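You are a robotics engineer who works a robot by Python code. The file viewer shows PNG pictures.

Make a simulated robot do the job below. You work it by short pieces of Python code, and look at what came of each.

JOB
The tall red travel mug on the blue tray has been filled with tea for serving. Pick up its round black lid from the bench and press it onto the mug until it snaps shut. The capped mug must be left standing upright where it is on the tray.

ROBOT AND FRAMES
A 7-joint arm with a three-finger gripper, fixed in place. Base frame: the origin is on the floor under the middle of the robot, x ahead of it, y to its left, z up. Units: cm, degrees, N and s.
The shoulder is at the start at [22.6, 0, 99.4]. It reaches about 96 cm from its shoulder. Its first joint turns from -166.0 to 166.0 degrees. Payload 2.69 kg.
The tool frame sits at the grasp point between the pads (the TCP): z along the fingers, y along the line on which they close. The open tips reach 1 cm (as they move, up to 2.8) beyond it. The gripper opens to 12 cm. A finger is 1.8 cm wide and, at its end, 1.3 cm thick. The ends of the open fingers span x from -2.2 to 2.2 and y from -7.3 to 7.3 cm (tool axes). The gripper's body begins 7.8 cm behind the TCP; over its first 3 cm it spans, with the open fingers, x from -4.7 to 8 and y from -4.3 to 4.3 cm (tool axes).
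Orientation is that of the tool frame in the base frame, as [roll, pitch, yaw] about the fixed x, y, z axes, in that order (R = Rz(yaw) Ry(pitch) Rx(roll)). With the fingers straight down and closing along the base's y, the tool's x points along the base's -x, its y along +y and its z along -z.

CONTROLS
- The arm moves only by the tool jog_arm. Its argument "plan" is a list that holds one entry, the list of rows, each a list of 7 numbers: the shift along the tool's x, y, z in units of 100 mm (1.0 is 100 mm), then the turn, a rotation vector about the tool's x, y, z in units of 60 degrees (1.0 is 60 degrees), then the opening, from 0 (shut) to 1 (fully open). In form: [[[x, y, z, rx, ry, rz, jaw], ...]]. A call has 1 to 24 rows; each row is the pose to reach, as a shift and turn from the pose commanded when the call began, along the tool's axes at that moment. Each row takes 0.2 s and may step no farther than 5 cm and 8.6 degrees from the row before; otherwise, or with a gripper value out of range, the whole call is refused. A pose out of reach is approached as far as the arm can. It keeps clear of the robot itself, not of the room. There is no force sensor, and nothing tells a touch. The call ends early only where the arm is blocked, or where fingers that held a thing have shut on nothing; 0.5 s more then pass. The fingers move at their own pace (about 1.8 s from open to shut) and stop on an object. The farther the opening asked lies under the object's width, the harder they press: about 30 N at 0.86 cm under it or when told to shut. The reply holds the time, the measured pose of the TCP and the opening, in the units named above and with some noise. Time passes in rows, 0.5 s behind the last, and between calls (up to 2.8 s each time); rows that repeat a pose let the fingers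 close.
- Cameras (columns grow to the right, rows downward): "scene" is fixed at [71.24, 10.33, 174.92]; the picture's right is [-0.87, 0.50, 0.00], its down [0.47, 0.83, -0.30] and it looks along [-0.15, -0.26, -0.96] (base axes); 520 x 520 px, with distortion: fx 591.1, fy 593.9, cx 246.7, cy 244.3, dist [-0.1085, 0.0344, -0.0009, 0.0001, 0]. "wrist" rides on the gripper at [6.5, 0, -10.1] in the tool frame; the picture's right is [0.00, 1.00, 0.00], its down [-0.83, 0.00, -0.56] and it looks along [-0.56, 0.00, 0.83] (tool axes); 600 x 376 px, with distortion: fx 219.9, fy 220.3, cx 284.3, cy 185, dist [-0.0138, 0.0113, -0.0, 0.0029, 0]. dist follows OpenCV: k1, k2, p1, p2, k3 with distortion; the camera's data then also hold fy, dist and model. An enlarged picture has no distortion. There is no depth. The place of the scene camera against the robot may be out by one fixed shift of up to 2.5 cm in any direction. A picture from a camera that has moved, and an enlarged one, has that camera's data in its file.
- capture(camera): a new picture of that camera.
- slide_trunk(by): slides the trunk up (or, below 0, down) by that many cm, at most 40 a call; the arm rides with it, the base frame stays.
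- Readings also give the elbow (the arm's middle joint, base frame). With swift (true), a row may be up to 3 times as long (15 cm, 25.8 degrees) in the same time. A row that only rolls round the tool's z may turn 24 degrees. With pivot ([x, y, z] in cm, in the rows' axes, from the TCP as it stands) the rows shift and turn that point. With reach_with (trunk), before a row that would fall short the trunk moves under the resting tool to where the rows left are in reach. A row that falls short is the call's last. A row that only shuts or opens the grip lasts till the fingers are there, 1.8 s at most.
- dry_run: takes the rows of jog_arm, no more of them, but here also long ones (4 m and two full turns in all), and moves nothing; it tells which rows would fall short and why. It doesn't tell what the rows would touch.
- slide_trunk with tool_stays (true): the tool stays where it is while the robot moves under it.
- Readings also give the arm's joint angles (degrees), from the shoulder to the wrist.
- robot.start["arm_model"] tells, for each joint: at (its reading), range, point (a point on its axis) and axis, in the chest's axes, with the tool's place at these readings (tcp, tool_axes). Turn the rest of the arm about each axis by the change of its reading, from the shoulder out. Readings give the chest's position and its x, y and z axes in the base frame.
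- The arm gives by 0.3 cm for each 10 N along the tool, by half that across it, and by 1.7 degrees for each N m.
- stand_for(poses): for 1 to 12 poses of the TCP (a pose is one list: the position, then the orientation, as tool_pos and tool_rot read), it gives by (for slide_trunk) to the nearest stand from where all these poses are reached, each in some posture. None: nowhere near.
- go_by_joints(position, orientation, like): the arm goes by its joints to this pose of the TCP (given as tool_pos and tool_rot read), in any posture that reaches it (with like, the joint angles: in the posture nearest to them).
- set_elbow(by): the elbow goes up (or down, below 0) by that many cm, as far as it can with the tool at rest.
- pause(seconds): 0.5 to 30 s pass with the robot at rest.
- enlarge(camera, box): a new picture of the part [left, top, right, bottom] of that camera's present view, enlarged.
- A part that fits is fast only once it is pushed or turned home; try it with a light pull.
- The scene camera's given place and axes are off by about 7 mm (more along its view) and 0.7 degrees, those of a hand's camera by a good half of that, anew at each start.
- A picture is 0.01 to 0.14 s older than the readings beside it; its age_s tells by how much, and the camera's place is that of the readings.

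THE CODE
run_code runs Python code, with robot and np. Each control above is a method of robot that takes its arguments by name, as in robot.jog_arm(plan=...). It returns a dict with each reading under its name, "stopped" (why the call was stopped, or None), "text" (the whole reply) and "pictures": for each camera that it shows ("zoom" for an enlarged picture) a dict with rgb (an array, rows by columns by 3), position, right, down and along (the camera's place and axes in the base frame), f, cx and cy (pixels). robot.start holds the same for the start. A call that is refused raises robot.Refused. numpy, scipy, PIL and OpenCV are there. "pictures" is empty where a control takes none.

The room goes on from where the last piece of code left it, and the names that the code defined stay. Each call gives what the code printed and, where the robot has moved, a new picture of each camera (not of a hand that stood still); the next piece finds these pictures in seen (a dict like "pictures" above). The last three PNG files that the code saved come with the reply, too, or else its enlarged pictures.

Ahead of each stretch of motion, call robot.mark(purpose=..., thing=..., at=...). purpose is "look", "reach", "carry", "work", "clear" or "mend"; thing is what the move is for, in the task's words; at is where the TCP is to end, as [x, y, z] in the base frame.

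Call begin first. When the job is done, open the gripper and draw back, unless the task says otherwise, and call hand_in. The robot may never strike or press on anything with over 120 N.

Request:
begin()

```text
The code runs in /workdir/runs/start0.
clock: 0.0
tool_pos: [50.09, -26.02, 112.94]
tool_rot: [179.9, 0.0, -179.9]
gripper_width: 12.01
joint angles: [-17.0, 121.1, 56.1, 97.0, 51.2, 114.2, 81.6]
elbow: [52.04, 5.84, 119.52]
trunk travel left (down, up): [-57.1, 4.3]
chest position: [12.53, -0.05, 99.39]
chest axes: [[1.0, 0.0, 0.0], [0.0, 1.0, 0.0], [0.0, 0.0, 1.0]]
at 0 s; pictures: scene, wrist
```

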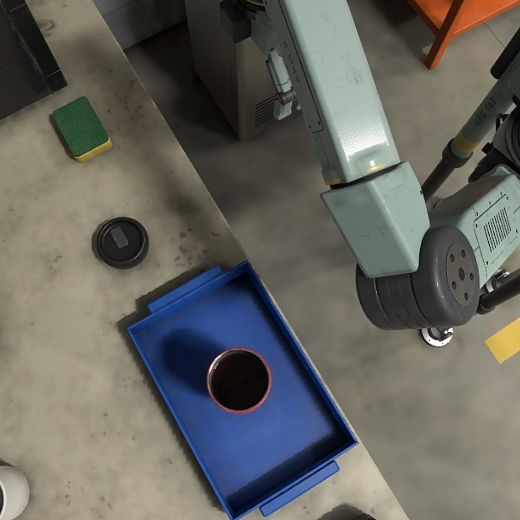

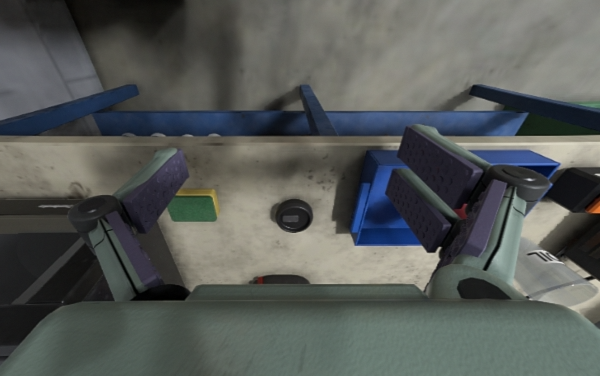

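```python
from PIL import Image
s=robot.start
print({k:v for k,v in s.items() if k not in('pictures',)})
for c,p in s['pictures'].items():
    print(c,{k:v for k,v in p.items() if k!='rgb'})
z1=robot.enlarge(camera='scene',box=[80,200,166,286])
z2=robot.enlarge(camera='scene',box=[190,330,290,430])
z3=robot.enlarge(camera='wrist',box=[262,184,326,248])
for z in(z1,z2,z3):
    p=z['pictures']['zoom'];print({k:v for k,v in p.items() if k!='rgb'},p['rgb'].shape)
```

```text
{'stopped': None, 'text': 'clock: 0.0\ntool_pos: [50.09, -26.02, 112.94]\ntool_rot: [179.9, 0.0, -179.9]\ngripper_width: 12.01\njoint angles: [-17.0, 121.1, 56.1, 97.0, 51.2, 114.2, 81.6]\nelbow: [52.04, 5.84, 119.52]\ntrunk travel left (down, up): [-57.1, 4.3]\nchest position: [12.53, -0.05, 99.39]\nchest axes: [[1.0, 0.0, 0.0], [0.0, 1.0, 0.0], [0.0, 0.0, 1.0]]', 'clock': 0.0, 'tool_pos': [50.09, -26.02, 112.94], 'tool_rot': [179.9, 0.0, -179.9], 'gripper_width': 12.01, 'joint angles': [-17.0, 121.1, 56.1, 97.0, 51.2, 114.2, 81.6], 'elbow': [52.04, 5.84, 119.52], 'trunk travel left (down, up)': [-57.1, 4.3], 'chest position': [12.53, -0.05, 99.39], 'chest axes': [[1.0, 0.0, 0.0], [0.0, 1.0, 0.0], [0.0, 0.0, 1.0]], 'arm_model': {'at': [-17.03, 121.09, 56.15, 97.02, 51.25, 114.2, 81.64], 'range': [[-164.0, 164.0], [-66.0, 124.0], [-147.0, 147.0], [2.0, 147.0], [-164.0, 164.0], [-115.0, 115.0], [-172.0, 172.0]], 'point': [[10.0, 0.0, 10.0], [10.0, 0.0, 0.0], [18.84, 2.71, 5.58], [39.36, 5.93, 20.27], [40.7, -3.96, 27.01], [37.48, -26.05, 37.06], [37.48, -26.06, 30.06]], 'axis': [[0.0, 0.0, -1.0], [0.293, -0.9561, 0.0], [0.8188, 0.2509, 0.5164], [0.5732, -0.407, -0.7112], [-0.1315, -0.9024, 0.4104], [0.9895, -0.1442, 0.0], [-0.0001, -0.0005, -1.0]], 'slides': [False, False, False, False, False, False, False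], 'tcp': [37.48, -26.06, 13.52], 'tool_axes': [[-1.0, -0.0011, 0.0001], [-0.0011, 1.0, -0.0005], [-0.0001, -0.0005, -1.0]]}}
scene {'position': array([ 71.24,  10.33, 174.92]), 'right': array([-0.8677,  0.4971,  0.    ]), 'down': array([ 0.4749,  0.8291, -0.2951]), 'along': array([-0.1467, -0.2561, -0.9555]), 'f': 591.1, 'cx': 246.7, 'cy': 244.3, 'fy': 593.9, 'dist': array([-1.085e-01,  3.440e-02, -9.000e-04,  1.000e-04,  0.000e+00]), 'model': 'radial', 'age_s': 0.103}
wrist {'position': array([ 43.74, -26.14, 123.03]), 'right': array([-0.0062,  1.    , -0.0012]), 'down': array([0.8319, 0.0058, 0.5549]), 'along': array([ 0.5549,  0.0025, -0.8319]), 'f': 219.9, 'cx': 284.3, 'cy': 185.0, 'fy': 220.3, 'dist': array([-0.0138,  0.0113, -0.    ,  0.0029,  0.    ]), 'model': 'radial', 'age_s': 0.108}
{'position': array([ 71.24,  10.33, 174.92]), 'right': array([-0.8677,  0.4971,  0.    ]), 'down': array([ 0.4749,  0.8291, -0.2951]), 'along': array([-0.1467, -0.2561, -0.9555]), 'f': 3515.8, 'cx': 1001.0, 'cy': 267.4, 'age_s': 0.103} (520, 520, 3)
{'position': array([ 71.24,  10.33, 174.92]), 'right': array([-0.8677,  0.4971,  0.    ]), 'down': array([ 0.4749,  0.8291, -0.2951]), 'along': array([-0.1467, -0.2561, -0.9555]), 'f': 3025.5, 'cx': 294.8, 'cy': -437.9, 'age_s': 0.103} (520, 520, 3)
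{'position': array([ 43.74, -26.14, 123.03]), 'right': array([-0.0062,  1.    , -0.0012]), 'down': array([0.8319, 0.0058, 0.5549]), 'along': array([ 0.5549,  0.0025, -0.8319]), 'f': 1294.6, 'cx': 243.2, 'cy': 5.7, 'age_s': 0.108} (377, 600, 3)
at 0 s; pictures: 002_zoom.png, 003_zoom.png, 004_zoom.png
```

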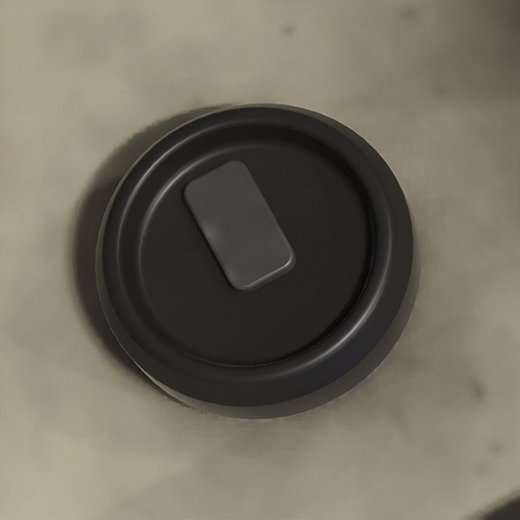

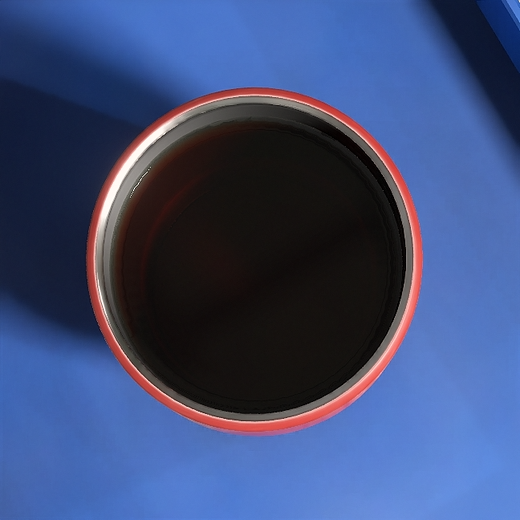

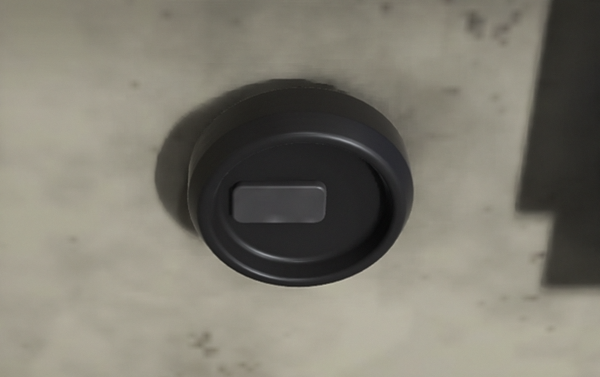

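```python
import cv2
from scipy.spatial.transform import Rotation as Rot
def ray(p,u,v):
    if 'dist' in p and p['dist'] is not None:
        K=np.array([[p['f'],0,p['cx']],[0,p.get('fy',p['f']),p['cy']],[0,0,1]])
        x,y=cv2.undistortPoints(np.array([[[u,v]]],float),K,np.array(p['dist']))[0,0]
    else:
        x,y=(u-p['cx'])/p['f'],(v-p['cy'])/p['f']
    d=x*np.array(p['right'])+y*np.array(p['down'])+np.array(p['along'])
    return np.array(p['position'],float),d/np.linalg.norm(d)
def tri(*rs):
    A=np.zeros((3,3));b=np.zeros(3)
    for o,d in rs:
        M=np.eye(3)-np.outer(d,d);A+=M;b+=M@o
    X=np.linalg.solve(A,b)
    return X,[round(float(np.linalg.norm(np.cross(X-o,d))),2) for o,d in rs]
def onz(p,u,v,z):
    o,d=ray(p,u,v);return o+d*(z-o[2])/d[2]
def proj(p,X):
    X=np.atleast_2d(X)-np.array(p['position'])
    c=np.stack([X@p['right'],X@p['down'],X@p['along']],1)
    if 'dist' in p:
        K=np.array([[p['f'],0,p['cx']],[0,p.get('fy',p['f']),p['cy']],[0,0,1]])
        return cv2.projectPoints(c,np.zeros(3),np.zeros(3),K,np.array(p['dist']))[0][:,0]
    return np.stack([c[:,0]/c[:,2]*p['f']+p['cx'],c[:,1]/c[:,2]*p['f']+p['cy']],1)
S0=s['pictures']['scene'];W0=s['pictures']['wrist']
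Z1,Z2,Z3=[z['pictures']['zoom'] for z in(z1,z2,z3)]
print('slider',tri(ray(Z1,238,224),ray(Z3,279,204)))
for a,b in [((247,261),(367,151)),((128,329),(356,230)),((358,442),(560,165))]:
    print(tri(ray(S0,*a),ray(W0,*b)))
a=robot.enlarge(camera='wrist',box=[330,120,580,270])
b=robot.enlarge(camera='scene',box=[110,250,380,520])
c=robot.enlarge(camera='wrist',box=[140,160,340,290])
Z4,Z5,Z6=[z['pictures']['zoom'] for z in(a,b,c)]
```

```text
slider (array([ 74.74437285, -24.20495603,  88.59155137]), [0.61, 0.61])
(array([ 59.59726385, -11.17730513,  87.64119663]), [0.65, 0.65])
(array([ 79.52170723, -10.16762787,  87.70022938]), [0.32, 0.32])
(array([60.07225221, 19.3533079 , 91.03688223]), [1.02, 1.02])
at 0 s; pictures: 005_zoom.png, 006_zoom.png, 007_zoom.png
```

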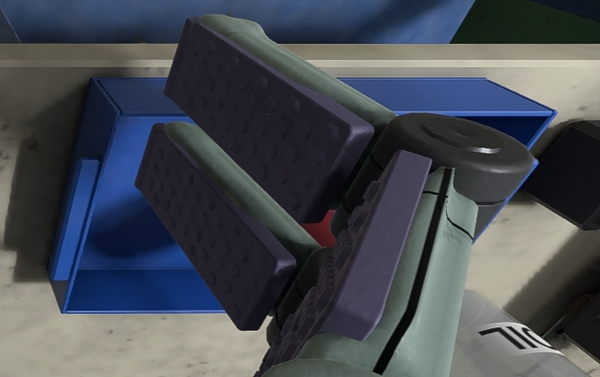

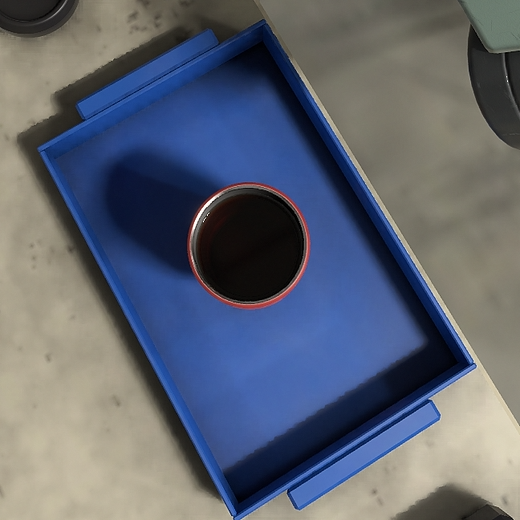

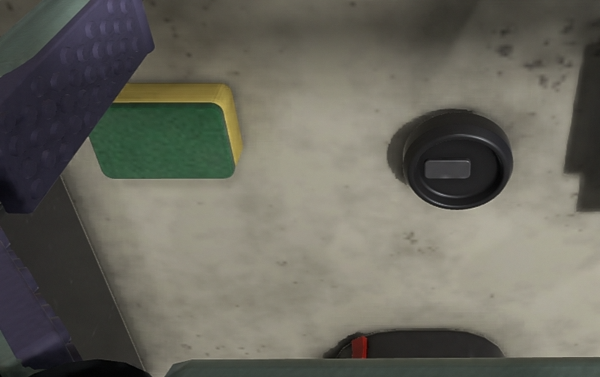

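```python
def Rm(rpy): return Rot.from_euler('xyz',rpy,degrees=True).as_matrix()
cmd={'p':np.array(s['tool_pos'],float),'R':Rm(s['tool_rot']),'j':1.0}
RD=Rm([180,0,180])
def row(p,R,j):
    d=cmd['R'].T@(np.array(p,float)-cmd['p'])/10
    r=Rot.from_matrix(cmd['R'].T@R).as_rotvec(degrees=True)/60
    return [float(x) for x in (*d,*r,j)]
for pts in ([[64,-23.5,112]],[[64,-23.5,112],[74.5,-24,96],[74.5,-24,88]],[[74.5,-24,88],[74,-22,110],[69,4.5,110],[69,4.5,104]]):
    r=robot.dry_run(plan=[[row(p,RD,1) for p in pts]])
    print(r['text'])
print(robot.stand_for(poses=[[74.5,-24,88,180,0,180],[69,4.5,104,180,0,180],[69,4.5,114,180,0,180]])['text'])
```

```text
every row is in reach
every row is in reach
every row is in reach
by: 0.0
at 0 s; pictures: scene, wrist
```

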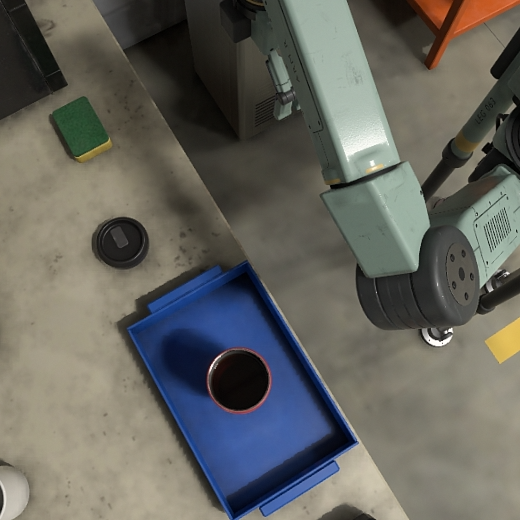

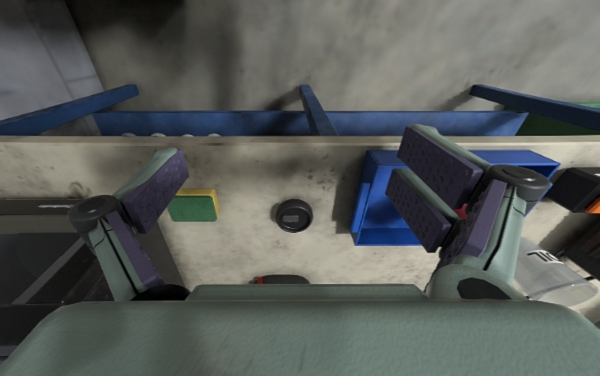

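```python
from scipy.spatial.transform import Slerp
log=[]
def go(p,R=None,j=None,n=None,speed=12.,via=None,hold=0):
    p=np.array(p,float);R=cmd['R'] if R is None else R;j=cmd['j'] if j is None else j
    ctrl=np.array([cmd['p']]+([] if via is None else [np.array(v,float) for v in via])+[p])
    def bez(t):
        c=ctrl.copy()
        while len(c)>1:c=c[:-1]*(1-t)+c[1:]*t
        return c[0]
    ts=np.linspace(0,1,200);P=np.array([bez(t) for t in ts]);L=np.r_[0,np.cumsum(np.linalg.norm(np.diff(P,axis=0),axis=1))]
    ang=np.degrees(Rot.from_matrix(cmd['R'].T@R).magnitude())
    if n is None:n=int(min(24-hold,max(3,np.ceil(L[-1]/speed/0.2),np.ceil(ang/5))))
    sl=Slerp([0,1],Rot.from_matrix([cmd['R'],R]))
    rows=[]
    for i in range(1,n+1):
        u=i/n;u=u*u*(3-2*u)
        t=np.interp(u*L[-1],L,ts) if L[-1]>1e-6 else u
        rows.append(row(bez(t),sl(u).as_matrix(),cmd['j']+(j-cmd['j'])*u))
    rows+= [rows[-1]]*hold
    r=robot.jog_arm(plan=[rows])
    cmd.update(p=p,R=R,j=j);log.append(r)
    print(r['text'],'| stopped:',r['stopped'])
    return r
robot.mark(purpose='reach',thing='round black lid',at=[65,-24,112])
r1=go([65,-24,112],RD)
print(r1['pictures'].keys())
```

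```text
clock: 1.9
tool_pos: [65.05, -23.98, 111.89]
tool_rot: [179.9, -0.1, -179.9]
gripper_width: 12.01
joint angles: [-16.6, 120.2, 68.0, 77.1, 62.4, 115.4, 107.1]
elbow: [52.76, 5.22, 118.56]
joints allow a turn about the tool's z of: [60.0, -280.0]
trunk travel left (down, up): [-57.1, 4.3]
chest position: [12.52, -0.05, 99.37]
chest axes: [[1.0, 0.0, 0.0001], [0.0, 1.0, 0.0], [-0.0001, 0.0, 1.0]] | stopped: None
dict_keys([])
at 2 s; pictures: scene, wrist
```

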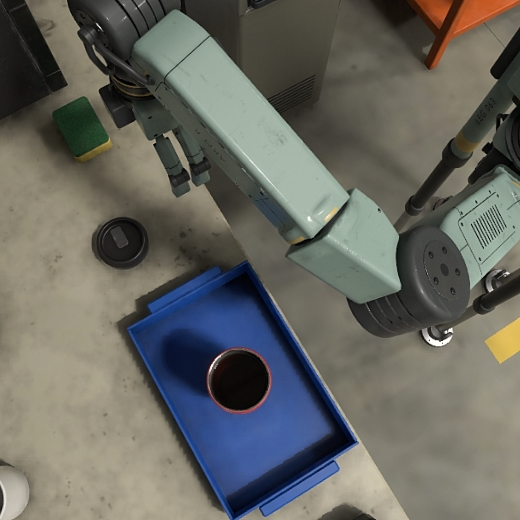

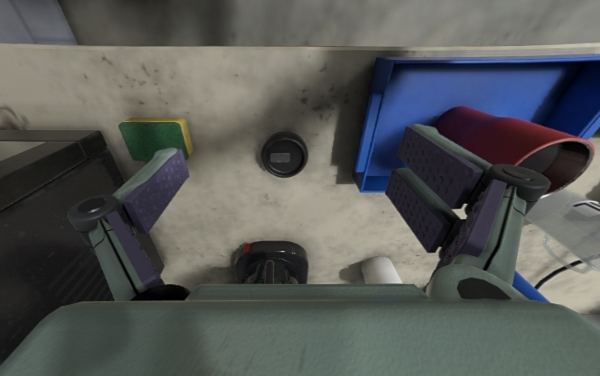

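```python
S1,W1=seen['scene'],seen['wrist']
def zoom(c,box):
    return robot.enlarge(camera=c,box=box)['pictures']['zoom']
W1m=zoom('wrist',[430,95,600,205])
W1l=zoom('wrist',[245,125,325,185])
W1t=zoom('wrist',[335,45,455,205])
print({k:v for k,v in W1.items() if k!='rgb'})
```

```text
{'position': array([ 58.62, -24.02, 122.14]), 'right': array([-5.7e-03,  1.0e+00, -7.0e-04]), 'down': array([0.8323, 0.0051, 0.5541]), 'along': array([ 0.5541,  0.0025, -0.8324]), 'f': 219.9, 'cx': 284.3, 'cy': 185.0, 'fy': 220.3, 'dist': array([-0.0138,  0.0113, -0.    ,  0.0029,  0.    ]), 'model': 'radial', 'age_s': 0.118}
at 2 s; pictures: 015_zoom.png, 016_zoom.png, 017_zoom.png
```

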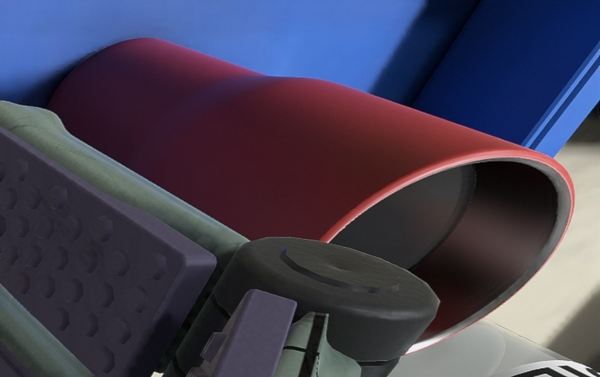

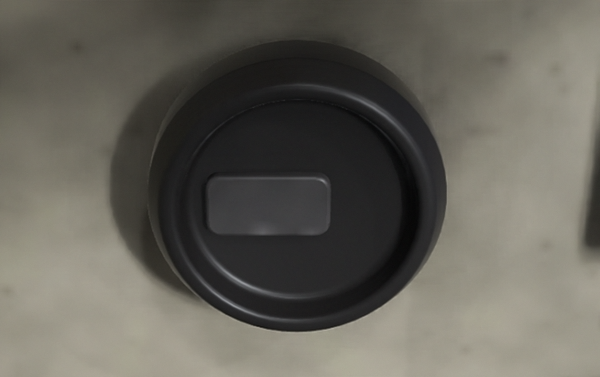

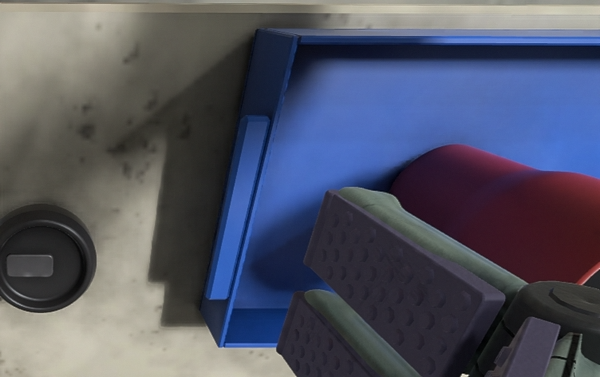

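```python
print('slider',tri(ray(W1l,268.5,206),ray(Z3,279,204)))
print('tray top corner near',tri(ray(W1t,298,37),ray(Z4,121,115)))
print('tray top corner far',tri(ray(W1t,220,346),ray(Z4,62,313)))
print('tray bottom corner near',tri(ray(W1t,257,29),ray(Z4,91,78)))
print('spot',tri(ray(W1t,87,131),ray(Z6,505,50)))
print('spot',tri(ray(W1t,152,102),ray(Z6,558,37)))
print('shadow corner',tri(ray(W1t,162,326),ray(Z6,578,211)))
def ortho(p,z,x0=55,x1=90,y0=-45,y1=25,res=0.08):
    xs=np.arange(x0,x1,res);ys=np.arange(y0,y1,res)
    X,Y=np.meshgrid(xs,ys,indexing='ij')
    uv=proj(p,np.stack([X.ravel(),Y.ravel(),np.full(X.size,z)],1)).astype(np.float32)
    return cv2.remap(p['rgb'],uv[:,0].reshape(X.shape),uv[:,1].reshape(X.shape),cv2.INTER_CUBIC)
Image.fromarray(np.vstack([ortho(p,85) for p in(S1,W0,W1)])).save('o.png')
```

```text
slider (array([ 75.71126384, -24.69456421,  88.02495492]), [0.01, 0.01])
tray top corner near (array([ 60.7666593 , -10.71392904,  91.57919641]), [0.02, 0.02])
tray top corner far (array([ 80.7710404 , -10.65064699,  90.9221347 ]), [0.05, 0.05])
tray bottom corner near (array([ 60.76417631, -10.86473173,  85.83494502]), [0.01, 0.01])
spot (array([ 66.80137149, -20.83148268,  85.61468158]), [0.0, 0.0])
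spot (array([ 64.65467802, -17.37796332,  87.45960418]), [0.33, 0.33])
shadow corner (array([ 82.56774776, -13.59817342,  85.5191127 ]), [0.0, 0.0])
at 2 s; pictures: o.png
```

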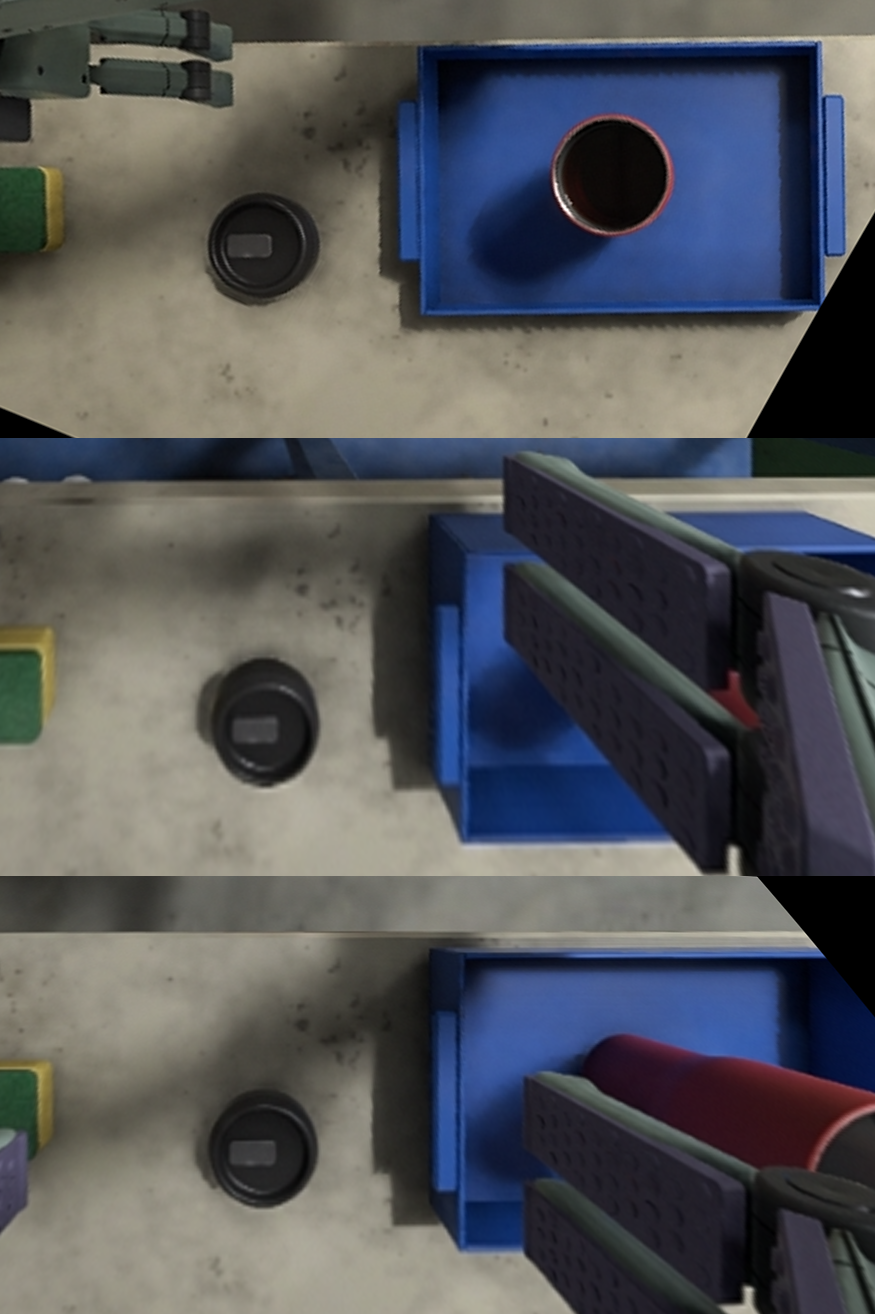

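```python
robot.mark(purpose='reach',thing='round black lid',at=[75.5,-24,94])
r2=go([75.5,-24,94],RD,j=10.6/12,via=[[74,-24,108]])
```

```text
clock: 4.3
tool_pos: [75.55, -24.09, 93.79]
tool_rot: [-179.7, -0.1, 179.9]
gripper_width: 10.63
joint angles: [-15.5, 104.8, 80.8, 76.6, 77.2, 101.9, 116.4]
elbow: [56.9, 6.05, 108.91]
joints allow a turn about the tool's z of: [50.0, -290.0]
trunk travel left (down, up): [-57.1, 4.3]
chest position: [12.53, -0.05, 99.37]
chest axes: [[1.0, 0.0, 0.0], [0.0, 1.0, 0.0], [0.0, 0.0, 1.0]] | stopped: None
at 4 s; pictures: scene, wrist
```

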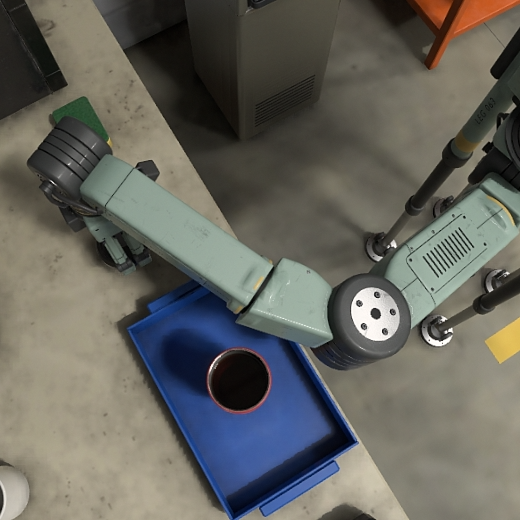

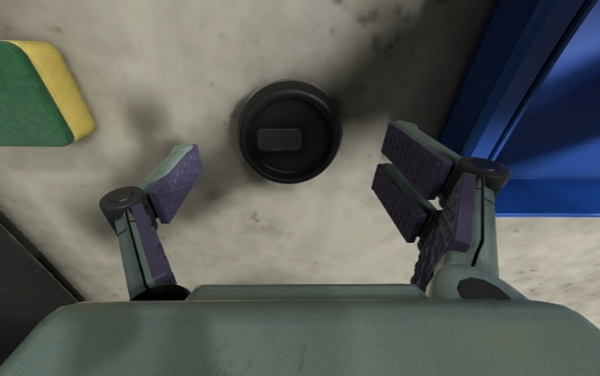

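```python
S2,W2=seen['scene'],seen['wrist']
W2l=zoom('wrist',[200,70,380,190])
S2a=zoom('scene',[190,250,370,430])
W2f=zoom('wrist',[130,90,470,290])
print({k:v for k,v in W2.items() if k!='rgb'})
```

```text
{'position': array([ 69.08, -24.13, 103.94]), 'right': array([-0.0015,  1.    , -0.0058]), 'down': array([0.8316, 0.0044, 0.5553]), 'along': array([ 0.5553, -0.004 , -0.8316]), 'f': 219.9, 'cx': 284.3, 'cy': 185.0, 'fy': 220.3, 'dist': array([-0.0138,  0.0113, -0.    ,  0.0029,  0.    ]), 'model': 'radial', 'age_s': 0.129}
at 4 s; pictures: 020_zoom.png, 021_zoom.png, 022_zoom.png
```

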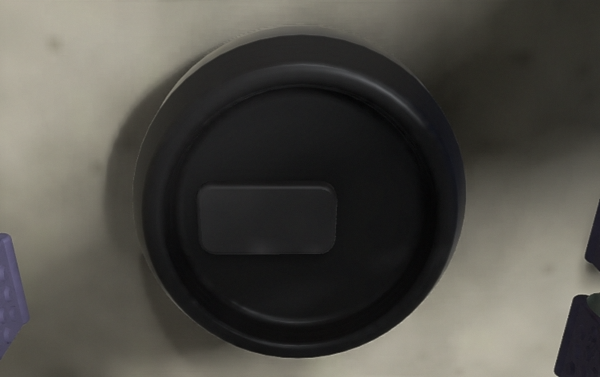

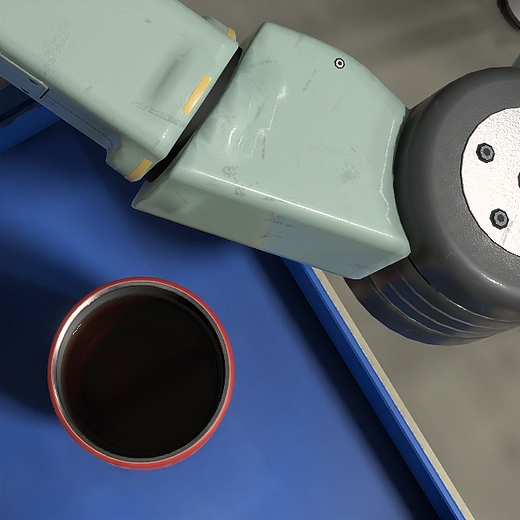

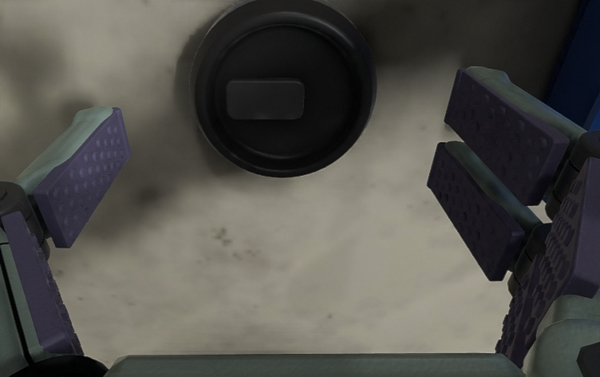

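```python
print('slider',tri(ray(W1l,268.5,206),ray(Z3,279,204),ray(W2l,267.5,220)))
print('slider12',tri(ray(W1l,268.5,206),ray(W2l,267.5,220)),'02',tri(ray(Z3,279,204),ray(W2l,267.5,220)))
from scipy import ndimage as ni
def hp(im):
    g=im.astype(float).mean(2);g=np.log(g+5);return ni.gaussian_filter(g,1.5)-ni.gaussian_filter(g,7)
for reg in([63,70,-22.5,-16],[82,89,-30,-21]):
  for A,B,nm in((W0,W1,'01'),(W0,W2,'02'),(W1,W2,'12')):
    best=[]
    for z in np.arange(84,87.5,.1):
        a=hp(ortho(A,z,*reg));b=hp(ortho(B,z,*reg))
        best.append((np.corrcoef(a.ravel(),b.ravel())[0,1],z))
    print(reg,nm,np.round(max(best),2))
def br(p,g=0.5,k=2):
    im=(255*(p['rgb']/255.)**g).astype(np.uint8)
    return cv2.resize(im,None,fx=k,fy=k,interpolation=cv2.INTER_CUBIC)
Image.fromarray(br(W2l)).save('a.png');Image.fromarray(br(Z3,k=4)[250:1200,550:1750]).save('b.png');Image.fromarray(br(Z1)).save('c.png')
```

```text
slider (array([ 75.54186708, -24.66400375,  88.22120783]), [0.07, 0.03, 0.09])
slider12 (array([ 74.97252914, -24.6178551 ,  89.48715098]), [0.06, 0.06]) 02 (array([ 75.46521374, -24.64658953,  88.28000399]), [0.05, 0.05])
[63, 70, -22.5, -16] 01 [ 0.9 85.5]
[63, 70, -22.5, -16] 02 [ 0.13 87.2 ]
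[63, 70, -22.5, -16] 12 [7.00e-02 8.56e+01]
[82, 89, -30, -21] 01 [ 0.7 86. ]
[82, 89, -30, -21] 02 [ 0.63 86.  ]
[82, 89, -30, -21] 12 [ 0.91 84.  ]
at 4 s; pictures: a.png, b.png, c.png
```

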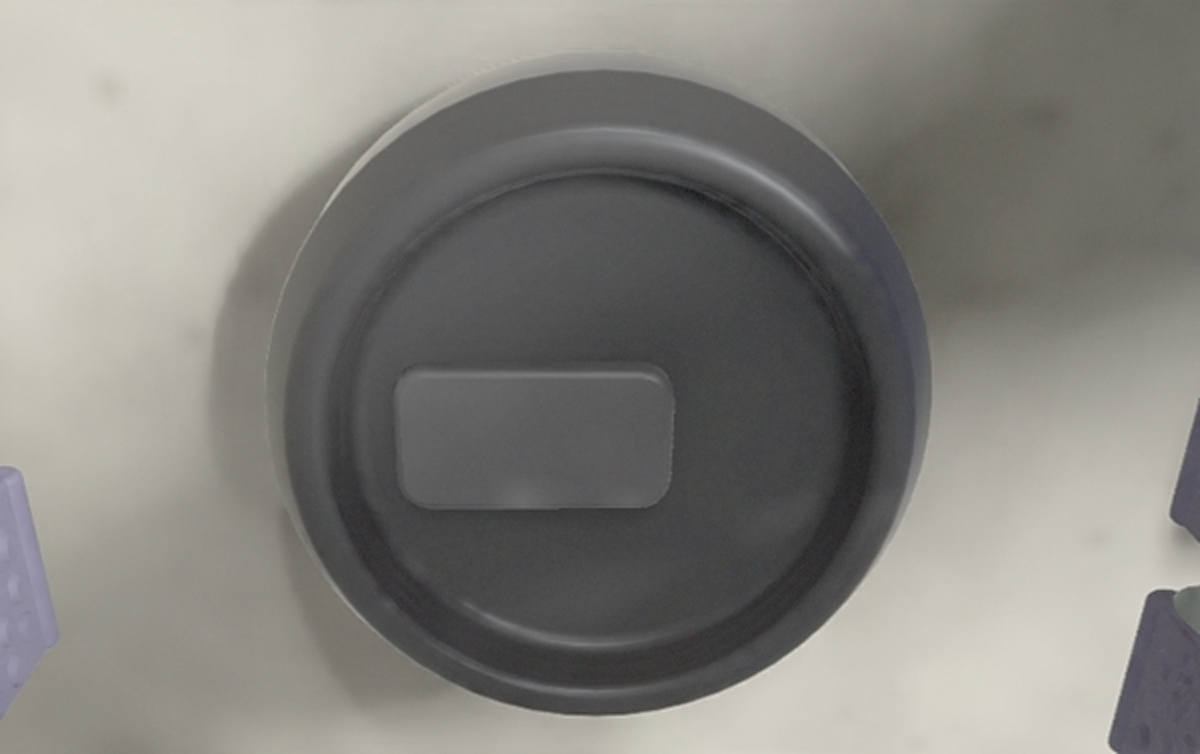

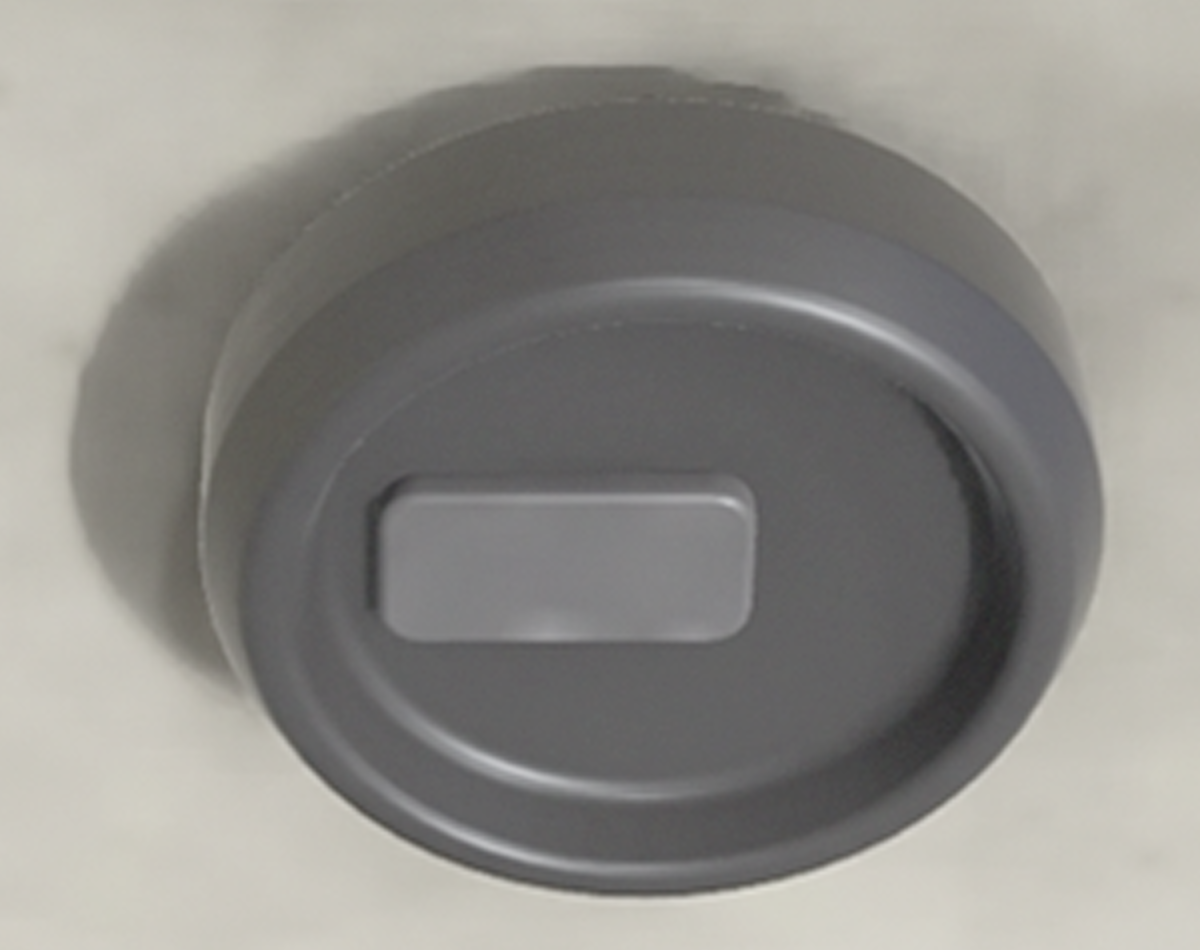

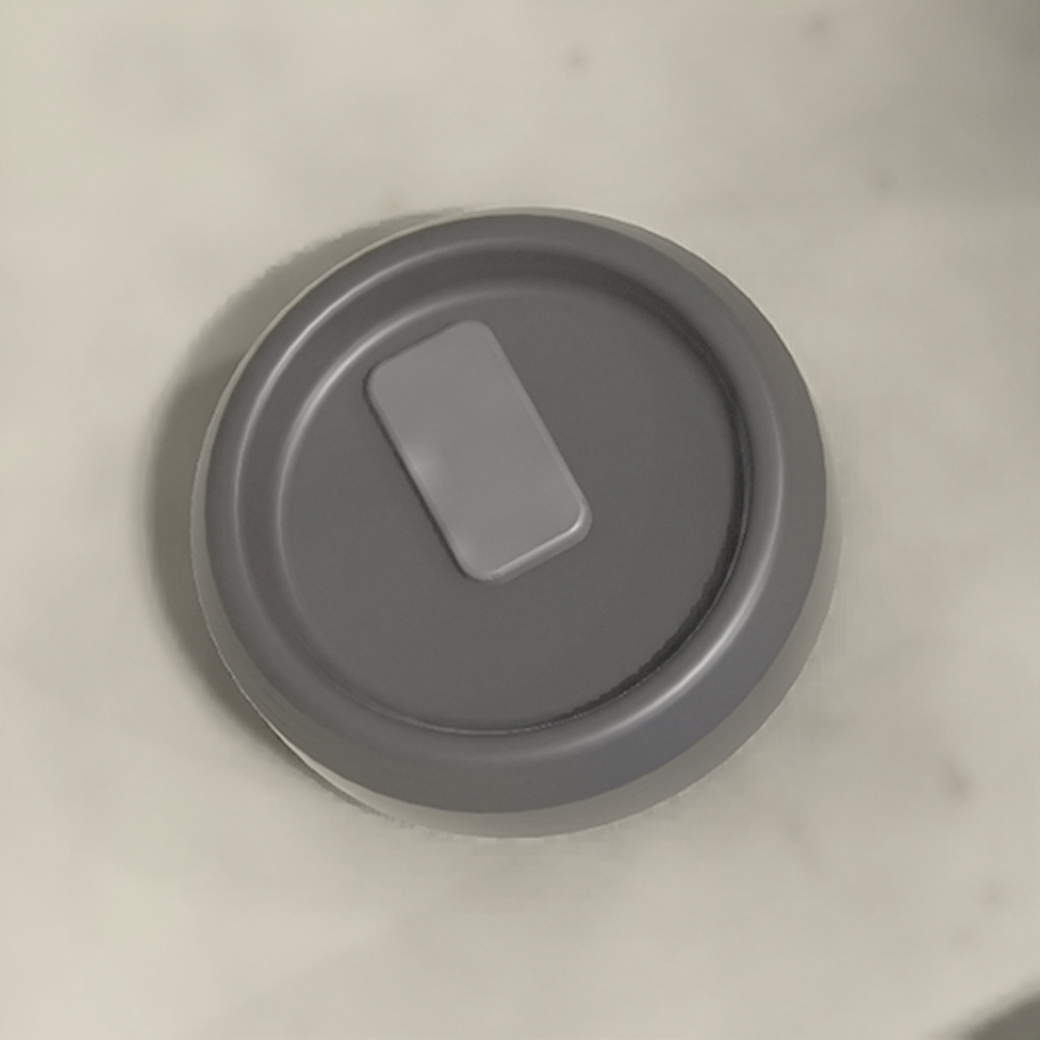

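```python
def toolcam(p):
    q=dict(p);q['position']=np.array([6.5,0,-10.1]);q['right']=np.array([0,1.,0])
    return q
for r,W in((s,W0),(r1,W1),(r2,W2)):
    R=Rm(r['tool_rot']);print(np.round(R.T@(W['position']-r['tool_pos']),2),np.round(R.T@W['right'],4),np.round(R.T@W['down'],4),np.round(R.T@W['along'],4))
def ony(p,r,u,v,y):
    o,d=ray(p,u,v);R=Rm(r['tool_rot']);o=R.T@(o-r['tool_pos']);d=R.T@d
    return np.round(o+d*(y-o[1])/d[1],2)
for uv in[(189,17),(164,93),(155,124),(135,185)]:print(ony(Z4,s,*uv,6.0))
print(ony(Z6,s,155,48,-6.0),ony(W0,s,181,151,-6.0))
for uv in[(459,69),(444,121),(439,142),(427,185),(568,140),(536,205)]:print(ony(W2f,r2,*uv,5.31))
for uv in[(120,108),(131,154),(70,247)]:print(ony(W2f,r2,*uv,-5.31))
Image.fromarray(br(W0,.8,3)).save('a.png');Image.fromarray(br(W1,.8,3)).save('b.png');Image.fromarray(br(W2,.8,3)).save('c.png')
```

```text
[  6.35  -0.09 -10.09] [0.0045 1.     0.0029] [-0.8319  0.0053 -0.5549] [-5.549e-01  1.000e-04  8.319e-01]
[ 6.450e+00 -1.000e-02 -1.024e+01] [0.004  1.     0.0025] [-0.8313  0.0046 -0.5555] [-5.556e-01  1.000e-04  8.314e-01]
[  6.49  -0.1  -10.14] [3.2e-03 1.0e+00 6.0e-04] [-0.8306  0.0029 -0.5568] [-0.5568  0.0013  0.8306]
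[2.76 6.   0.69]
[1.05 6.   0.72]
[0.28 6.   0.69]
[-1.45  6.    0.71]
[-0.79 -6.    1.5 ] [ 1.01 -6.    1.34]
[2.88 5.31 1.08]
[1.19 5.31 1.14]
[0.46 5.31 1.09]
[-1.28  5.31  1.11]
[ 3.14  5.31 -3.82]
[ 1.62  5.31 -3.8 ]
[ 1.2  -5.31  2.05]
[-0.61 -5.31  2.07]
[-0.47 -5.31 -2.89]
at 4 s; pictures: a.png, b.png, c.png
```

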